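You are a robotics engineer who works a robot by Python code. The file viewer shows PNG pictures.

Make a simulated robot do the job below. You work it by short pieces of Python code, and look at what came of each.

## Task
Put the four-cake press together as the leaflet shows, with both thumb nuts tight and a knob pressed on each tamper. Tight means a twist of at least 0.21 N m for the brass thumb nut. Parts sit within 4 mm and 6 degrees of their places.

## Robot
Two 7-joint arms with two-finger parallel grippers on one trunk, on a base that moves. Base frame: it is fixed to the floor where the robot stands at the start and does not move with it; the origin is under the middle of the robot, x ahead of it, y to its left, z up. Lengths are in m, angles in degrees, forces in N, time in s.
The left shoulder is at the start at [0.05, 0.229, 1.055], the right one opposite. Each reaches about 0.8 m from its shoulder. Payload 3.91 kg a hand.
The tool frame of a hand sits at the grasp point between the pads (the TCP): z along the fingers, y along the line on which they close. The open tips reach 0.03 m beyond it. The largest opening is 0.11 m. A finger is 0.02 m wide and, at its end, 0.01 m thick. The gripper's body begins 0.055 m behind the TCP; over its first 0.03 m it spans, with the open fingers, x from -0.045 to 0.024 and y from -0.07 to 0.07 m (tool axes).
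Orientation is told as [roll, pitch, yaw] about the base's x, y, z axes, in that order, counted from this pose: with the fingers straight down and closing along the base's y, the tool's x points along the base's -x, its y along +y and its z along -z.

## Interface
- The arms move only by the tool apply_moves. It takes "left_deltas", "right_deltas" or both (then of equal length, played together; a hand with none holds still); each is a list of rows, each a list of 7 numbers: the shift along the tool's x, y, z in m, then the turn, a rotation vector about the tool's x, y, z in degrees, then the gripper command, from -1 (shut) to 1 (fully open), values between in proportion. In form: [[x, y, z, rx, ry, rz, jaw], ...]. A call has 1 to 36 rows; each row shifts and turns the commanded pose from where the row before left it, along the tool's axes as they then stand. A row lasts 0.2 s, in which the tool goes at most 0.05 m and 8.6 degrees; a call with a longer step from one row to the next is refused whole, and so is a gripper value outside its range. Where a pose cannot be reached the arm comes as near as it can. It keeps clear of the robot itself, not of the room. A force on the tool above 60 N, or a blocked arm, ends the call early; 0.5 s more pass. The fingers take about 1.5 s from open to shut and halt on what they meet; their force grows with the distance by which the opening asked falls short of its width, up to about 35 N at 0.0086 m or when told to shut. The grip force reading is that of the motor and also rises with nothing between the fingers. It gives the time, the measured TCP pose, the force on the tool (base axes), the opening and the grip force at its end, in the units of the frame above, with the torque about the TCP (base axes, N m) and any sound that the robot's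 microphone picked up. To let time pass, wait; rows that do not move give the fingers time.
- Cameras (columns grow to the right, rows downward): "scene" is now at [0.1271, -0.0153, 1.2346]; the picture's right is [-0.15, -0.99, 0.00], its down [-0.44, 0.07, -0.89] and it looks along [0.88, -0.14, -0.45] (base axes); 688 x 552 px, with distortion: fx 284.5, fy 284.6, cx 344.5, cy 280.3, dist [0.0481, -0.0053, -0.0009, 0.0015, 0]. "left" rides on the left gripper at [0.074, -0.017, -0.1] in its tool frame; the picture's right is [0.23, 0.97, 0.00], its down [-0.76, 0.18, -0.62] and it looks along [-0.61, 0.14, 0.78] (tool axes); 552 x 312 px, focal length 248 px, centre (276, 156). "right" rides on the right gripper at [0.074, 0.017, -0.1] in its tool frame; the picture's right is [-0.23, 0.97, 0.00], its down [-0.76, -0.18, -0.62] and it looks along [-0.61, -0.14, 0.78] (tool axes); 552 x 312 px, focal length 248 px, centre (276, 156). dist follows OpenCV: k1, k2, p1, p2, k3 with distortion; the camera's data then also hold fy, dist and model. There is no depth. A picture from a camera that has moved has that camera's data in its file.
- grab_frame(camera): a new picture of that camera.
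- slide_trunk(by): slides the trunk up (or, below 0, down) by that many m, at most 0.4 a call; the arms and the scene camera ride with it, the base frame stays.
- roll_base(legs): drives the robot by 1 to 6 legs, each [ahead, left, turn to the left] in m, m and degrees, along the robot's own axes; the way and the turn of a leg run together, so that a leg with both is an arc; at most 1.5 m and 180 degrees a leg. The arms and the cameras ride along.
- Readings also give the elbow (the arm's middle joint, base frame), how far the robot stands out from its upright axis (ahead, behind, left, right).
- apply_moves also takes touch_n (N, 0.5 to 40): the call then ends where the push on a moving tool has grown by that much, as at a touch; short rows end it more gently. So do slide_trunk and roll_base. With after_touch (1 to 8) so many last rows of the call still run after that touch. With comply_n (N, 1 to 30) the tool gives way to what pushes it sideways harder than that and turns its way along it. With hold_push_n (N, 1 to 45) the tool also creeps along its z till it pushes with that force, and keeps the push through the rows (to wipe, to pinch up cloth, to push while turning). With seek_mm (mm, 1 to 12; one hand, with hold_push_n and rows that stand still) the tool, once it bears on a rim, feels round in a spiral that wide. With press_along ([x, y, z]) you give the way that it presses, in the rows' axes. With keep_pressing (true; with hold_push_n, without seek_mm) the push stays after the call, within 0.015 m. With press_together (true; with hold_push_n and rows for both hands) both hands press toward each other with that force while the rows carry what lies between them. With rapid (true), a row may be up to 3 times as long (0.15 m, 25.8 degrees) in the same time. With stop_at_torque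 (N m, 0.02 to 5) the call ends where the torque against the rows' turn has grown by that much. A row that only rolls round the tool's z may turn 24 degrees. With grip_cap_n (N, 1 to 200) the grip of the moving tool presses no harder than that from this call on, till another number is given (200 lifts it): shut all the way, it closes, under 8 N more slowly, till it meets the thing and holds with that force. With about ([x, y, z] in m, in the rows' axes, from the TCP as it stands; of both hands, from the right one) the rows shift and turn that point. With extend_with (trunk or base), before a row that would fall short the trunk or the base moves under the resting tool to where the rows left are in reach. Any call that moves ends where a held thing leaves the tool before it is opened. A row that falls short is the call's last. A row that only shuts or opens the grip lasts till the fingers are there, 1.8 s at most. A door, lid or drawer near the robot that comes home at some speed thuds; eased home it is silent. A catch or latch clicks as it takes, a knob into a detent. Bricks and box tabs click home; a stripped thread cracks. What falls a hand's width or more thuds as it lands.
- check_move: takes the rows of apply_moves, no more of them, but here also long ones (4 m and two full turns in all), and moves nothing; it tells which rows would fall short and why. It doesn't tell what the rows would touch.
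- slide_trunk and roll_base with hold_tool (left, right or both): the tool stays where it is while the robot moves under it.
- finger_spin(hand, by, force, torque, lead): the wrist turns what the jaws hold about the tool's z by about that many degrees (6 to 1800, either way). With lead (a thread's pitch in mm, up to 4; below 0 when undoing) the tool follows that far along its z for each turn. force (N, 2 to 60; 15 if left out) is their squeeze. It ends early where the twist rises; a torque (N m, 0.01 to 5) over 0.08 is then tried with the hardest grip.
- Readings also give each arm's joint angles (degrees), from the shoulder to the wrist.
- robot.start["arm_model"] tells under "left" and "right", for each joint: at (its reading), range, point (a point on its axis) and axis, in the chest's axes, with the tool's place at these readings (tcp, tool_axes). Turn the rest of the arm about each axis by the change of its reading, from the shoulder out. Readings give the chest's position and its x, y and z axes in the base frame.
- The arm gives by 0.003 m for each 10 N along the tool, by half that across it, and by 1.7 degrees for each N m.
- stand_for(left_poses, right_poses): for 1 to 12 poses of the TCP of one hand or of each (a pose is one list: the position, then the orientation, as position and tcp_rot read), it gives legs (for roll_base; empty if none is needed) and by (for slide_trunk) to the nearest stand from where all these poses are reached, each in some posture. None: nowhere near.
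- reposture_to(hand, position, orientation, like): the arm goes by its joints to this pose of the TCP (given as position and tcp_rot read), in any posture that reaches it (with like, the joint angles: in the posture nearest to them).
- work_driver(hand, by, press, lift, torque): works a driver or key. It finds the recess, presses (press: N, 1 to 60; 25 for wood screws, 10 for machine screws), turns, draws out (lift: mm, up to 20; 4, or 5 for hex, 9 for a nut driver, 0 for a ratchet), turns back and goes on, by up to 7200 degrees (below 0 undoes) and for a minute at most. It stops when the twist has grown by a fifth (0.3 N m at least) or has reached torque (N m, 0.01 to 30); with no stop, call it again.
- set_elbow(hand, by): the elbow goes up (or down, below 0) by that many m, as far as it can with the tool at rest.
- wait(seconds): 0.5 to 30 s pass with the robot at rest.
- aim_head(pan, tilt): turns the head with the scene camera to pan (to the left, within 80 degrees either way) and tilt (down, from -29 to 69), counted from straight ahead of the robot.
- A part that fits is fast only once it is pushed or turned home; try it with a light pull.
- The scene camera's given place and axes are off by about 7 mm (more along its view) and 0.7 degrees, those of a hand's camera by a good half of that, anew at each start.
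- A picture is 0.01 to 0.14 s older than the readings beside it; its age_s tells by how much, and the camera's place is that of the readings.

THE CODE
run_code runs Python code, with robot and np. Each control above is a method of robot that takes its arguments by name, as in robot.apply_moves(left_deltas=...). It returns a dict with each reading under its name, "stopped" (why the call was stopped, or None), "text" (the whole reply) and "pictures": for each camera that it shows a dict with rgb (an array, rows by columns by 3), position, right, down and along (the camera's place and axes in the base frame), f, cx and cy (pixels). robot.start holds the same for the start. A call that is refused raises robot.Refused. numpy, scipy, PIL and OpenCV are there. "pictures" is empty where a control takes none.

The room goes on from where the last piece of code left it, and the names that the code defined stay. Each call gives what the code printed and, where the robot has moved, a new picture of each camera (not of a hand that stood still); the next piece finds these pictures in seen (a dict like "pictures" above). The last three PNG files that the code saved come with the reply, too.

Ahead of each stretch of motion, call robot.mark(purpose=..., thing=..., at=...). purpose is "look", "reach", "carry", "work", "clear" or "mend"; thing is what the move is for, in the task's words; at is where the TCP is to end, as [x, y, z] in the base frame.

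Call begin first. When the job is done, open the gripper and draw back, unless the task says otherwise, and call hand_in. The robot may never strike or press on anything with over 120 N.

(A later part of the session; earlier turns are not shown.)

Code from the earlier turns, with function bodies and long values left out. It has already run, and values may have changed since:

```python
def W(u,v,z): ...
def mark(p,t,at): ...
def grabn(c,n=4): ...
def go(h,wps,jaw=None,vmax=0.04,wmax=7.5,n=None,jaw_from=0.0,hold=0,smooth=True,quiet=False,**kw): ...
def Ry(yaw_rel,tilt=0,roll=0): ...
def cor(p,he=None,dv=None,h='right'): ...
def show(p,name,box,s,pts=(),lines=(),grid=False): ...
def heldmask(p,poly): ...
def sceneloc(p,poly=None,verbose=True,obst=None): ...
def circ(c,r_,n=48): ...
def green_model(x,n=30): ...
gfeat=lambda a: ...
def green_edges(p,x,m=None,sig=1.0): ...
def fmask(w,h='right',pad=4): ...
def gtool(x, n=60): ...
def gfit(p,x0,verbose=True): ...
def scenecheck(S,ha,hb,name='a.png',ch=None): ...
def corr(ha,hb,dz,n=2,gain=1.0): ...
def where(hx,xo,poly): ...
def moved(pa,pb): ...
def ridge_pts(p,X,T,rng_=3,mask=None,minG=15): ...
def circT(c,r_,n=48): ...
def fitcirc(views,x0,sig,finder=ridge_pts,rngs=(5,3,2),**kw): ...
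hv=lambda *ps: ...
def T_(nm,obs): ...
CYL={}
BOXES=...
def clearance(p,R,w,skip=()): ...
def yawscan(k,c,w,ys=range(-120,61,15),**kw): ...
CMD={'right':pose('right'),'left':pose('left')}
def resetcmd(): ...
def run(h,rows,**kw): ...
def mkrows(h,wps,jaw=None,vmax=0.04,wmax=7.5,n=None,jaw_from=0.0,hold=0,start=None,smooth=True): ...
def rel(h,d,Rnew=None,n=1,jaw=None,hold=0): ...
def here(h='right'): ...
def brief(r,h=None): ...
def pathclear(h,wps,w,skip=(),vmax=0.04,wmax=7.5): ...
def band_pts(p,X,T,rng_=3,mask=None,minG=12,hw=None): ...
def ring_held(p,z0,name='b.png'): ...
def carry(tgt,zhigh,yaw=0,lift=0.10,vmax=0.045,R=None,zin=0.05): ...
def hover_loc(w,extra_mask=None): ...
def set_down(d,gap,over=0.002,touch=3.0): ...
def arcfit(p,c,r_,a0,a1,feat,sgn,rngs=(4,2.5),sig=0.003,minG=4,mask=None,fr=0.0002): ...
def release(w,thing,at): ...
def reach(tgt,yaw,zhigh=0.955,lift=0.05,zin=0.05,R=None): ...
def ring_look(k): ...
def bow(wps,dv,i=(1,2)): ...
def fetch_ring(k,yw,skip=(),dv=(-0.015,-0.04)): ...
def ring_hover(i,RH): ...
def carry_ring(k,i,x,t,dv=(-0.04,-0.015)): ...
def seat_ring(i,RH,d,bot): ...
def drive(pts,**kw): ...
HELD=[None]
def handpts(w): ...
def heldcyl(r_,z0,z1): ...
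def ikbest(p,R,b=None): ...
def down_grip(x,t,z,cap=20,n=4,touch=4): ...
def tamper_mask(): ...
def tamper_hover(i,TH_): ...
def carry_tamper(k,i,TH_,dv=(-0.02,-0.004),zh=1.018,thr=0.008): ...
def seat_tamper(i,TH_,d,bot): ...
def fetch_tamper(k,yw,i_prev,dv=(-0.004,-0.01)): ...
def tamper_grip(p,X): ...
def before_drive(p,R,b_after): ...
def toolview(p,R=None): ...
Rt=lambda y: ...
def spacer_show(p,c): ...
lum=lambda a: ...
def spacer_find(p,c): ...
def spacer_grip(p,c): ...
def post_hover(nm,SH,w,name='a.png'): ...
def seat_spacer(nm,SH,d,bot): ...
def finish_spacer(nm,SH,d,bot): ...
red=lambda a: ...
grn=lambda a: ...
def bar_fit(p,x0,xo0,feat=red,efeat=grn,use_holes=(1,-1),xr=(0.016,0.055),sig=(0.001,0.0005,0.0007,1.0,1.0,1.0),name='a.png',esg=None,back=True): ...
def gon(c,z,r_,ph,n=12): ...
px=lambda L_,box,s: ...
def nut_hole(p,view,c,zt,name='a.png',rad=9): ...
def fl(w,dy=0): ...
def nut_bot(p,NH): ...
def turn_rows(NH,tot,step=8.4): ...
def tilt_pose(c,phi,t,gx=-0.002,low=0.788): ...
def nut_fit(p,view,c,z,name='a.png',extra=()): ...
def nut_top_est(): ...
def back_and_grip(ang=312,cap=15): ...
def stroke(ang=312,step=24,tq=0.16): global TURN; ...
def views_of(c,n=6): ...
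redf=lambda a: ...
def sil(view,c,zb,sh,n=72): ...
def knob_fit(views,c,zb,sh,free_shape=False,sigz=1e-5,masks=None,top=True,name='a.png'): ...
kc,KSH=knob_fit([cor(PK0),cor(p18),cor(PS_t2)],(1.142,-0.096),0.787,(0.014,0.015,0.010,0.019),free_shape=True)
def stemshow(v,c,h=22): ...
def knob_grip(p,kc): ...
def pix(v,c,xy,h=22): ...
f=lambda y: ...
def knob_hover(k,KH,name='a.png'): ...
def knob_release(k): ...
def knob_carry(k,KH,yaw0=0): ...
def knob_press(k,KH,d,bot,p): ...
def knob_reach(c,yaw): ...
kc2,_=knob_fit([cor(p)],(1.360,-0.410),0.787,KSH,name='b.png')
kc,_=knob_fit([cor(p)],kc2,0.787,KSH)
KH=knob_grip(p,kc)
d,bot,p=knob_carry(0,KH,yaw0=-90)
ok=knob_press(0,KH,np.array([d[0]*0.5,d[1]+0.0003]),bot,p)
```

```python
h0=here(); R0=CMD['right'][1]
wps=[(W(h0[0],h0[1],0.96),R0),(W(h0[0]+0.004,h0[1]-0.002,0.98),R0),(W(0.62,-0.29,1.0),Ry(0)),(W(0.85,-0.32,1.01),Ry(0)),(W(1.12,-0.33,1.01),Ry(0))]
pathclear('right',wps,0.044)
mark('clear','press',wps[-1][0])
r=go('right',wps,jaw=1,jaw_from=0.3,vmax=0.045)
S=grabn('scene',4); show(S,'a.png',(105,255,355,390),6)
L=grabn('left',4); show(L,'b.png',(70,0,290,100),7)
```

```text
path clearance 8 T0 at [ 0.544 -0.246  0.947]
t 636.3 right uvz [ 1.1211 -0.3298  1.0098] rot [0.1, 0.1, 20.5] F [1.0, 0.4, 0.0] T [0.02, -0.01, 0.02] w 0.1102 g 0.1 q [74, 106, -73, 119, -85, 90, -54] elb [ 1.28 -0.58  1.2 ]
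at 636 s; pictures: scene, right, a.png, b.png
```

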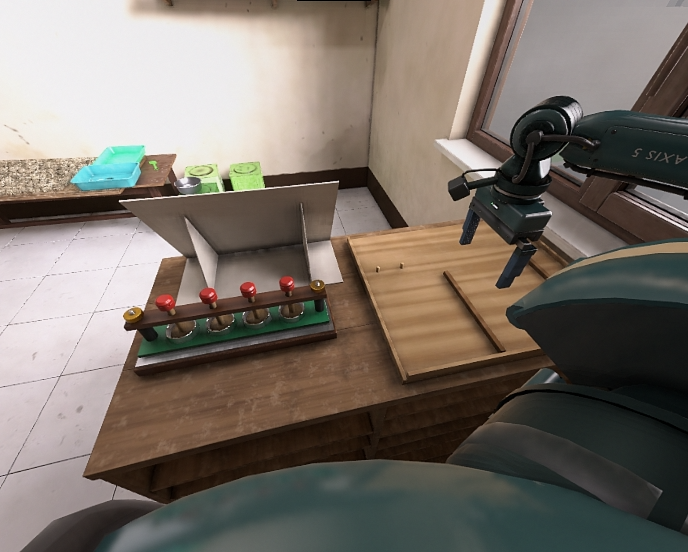

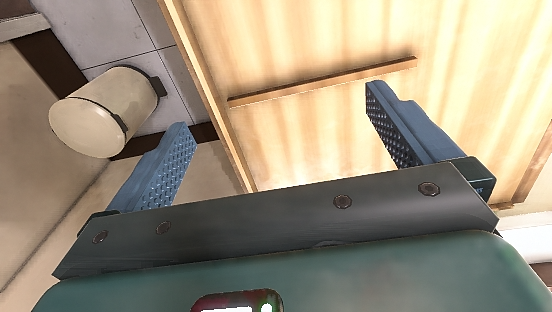

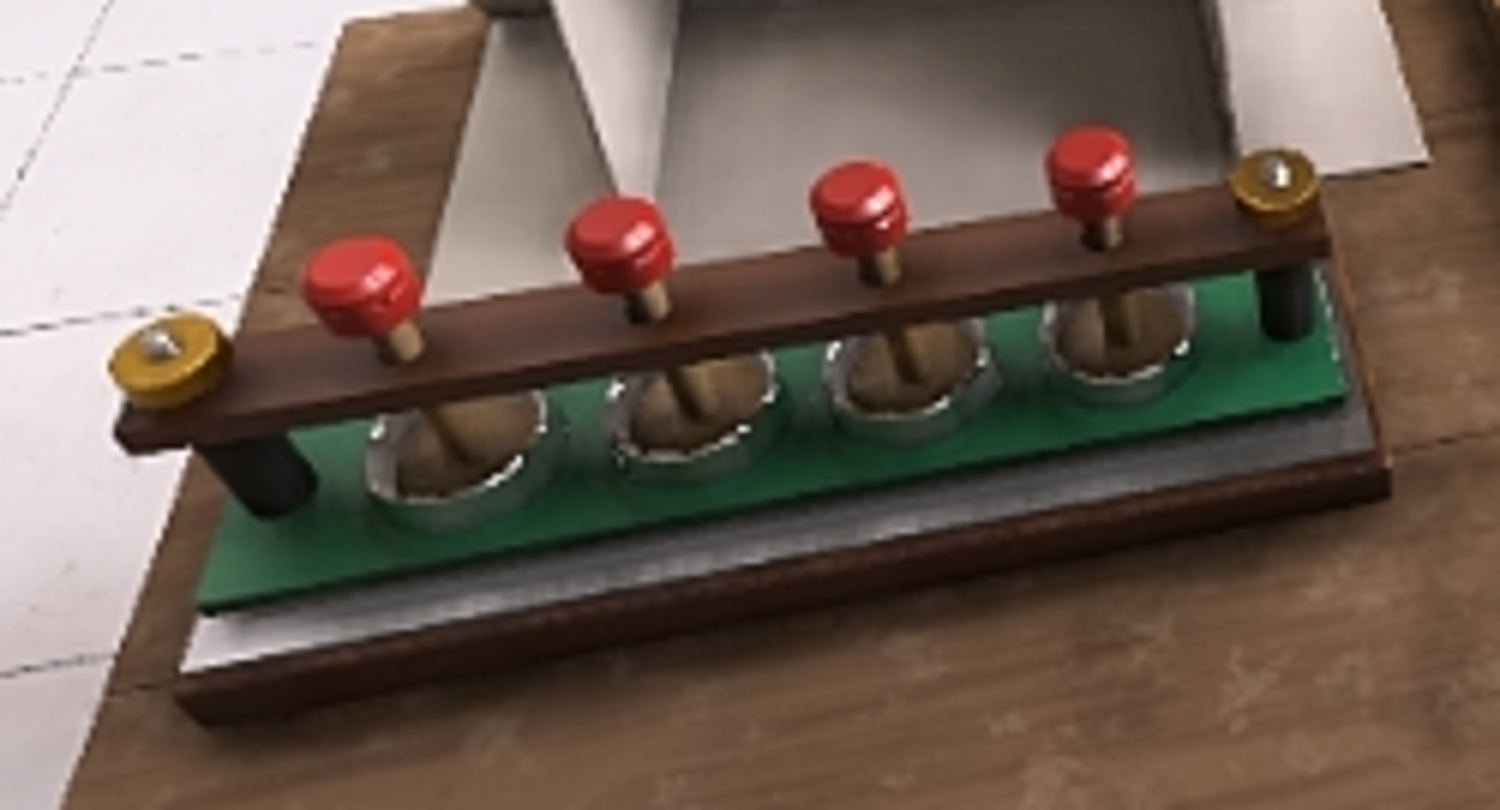

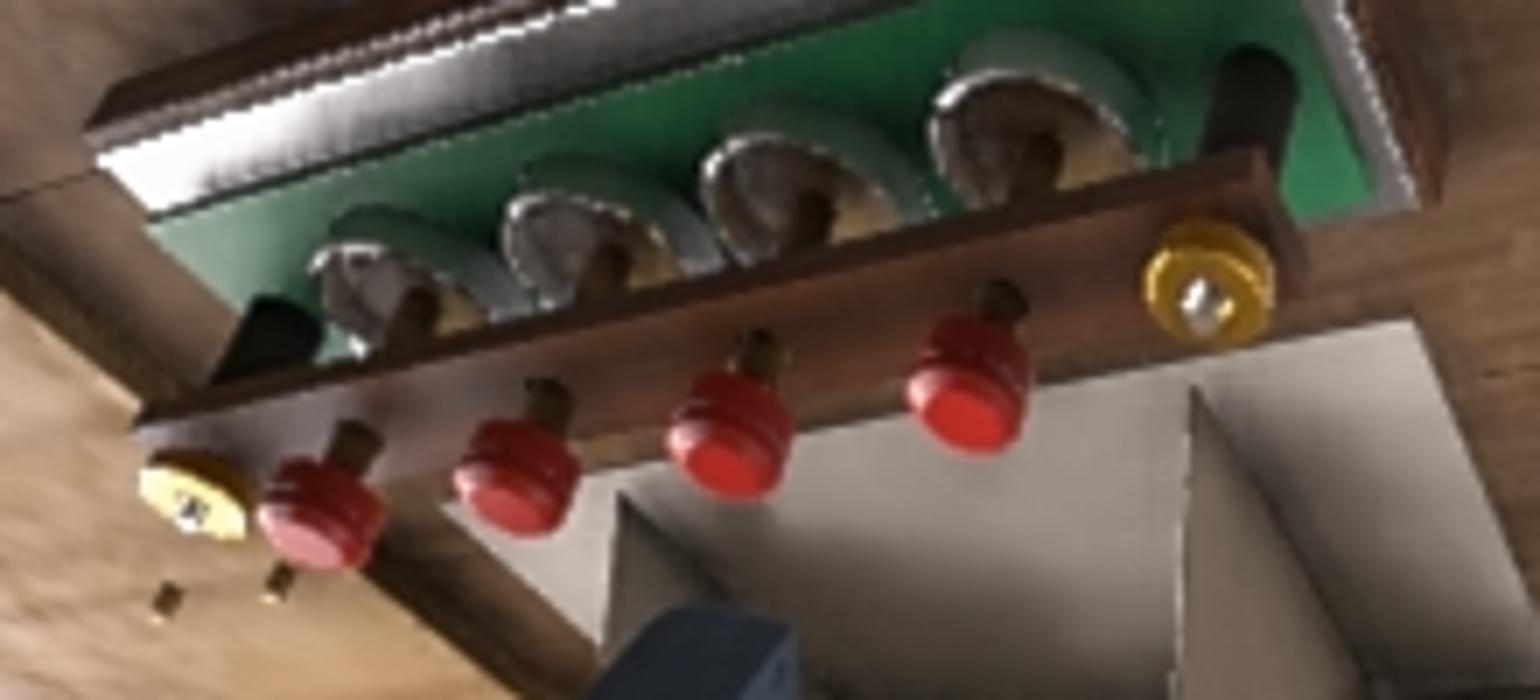

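Request:
hand_in()

```text
Handed in.
```

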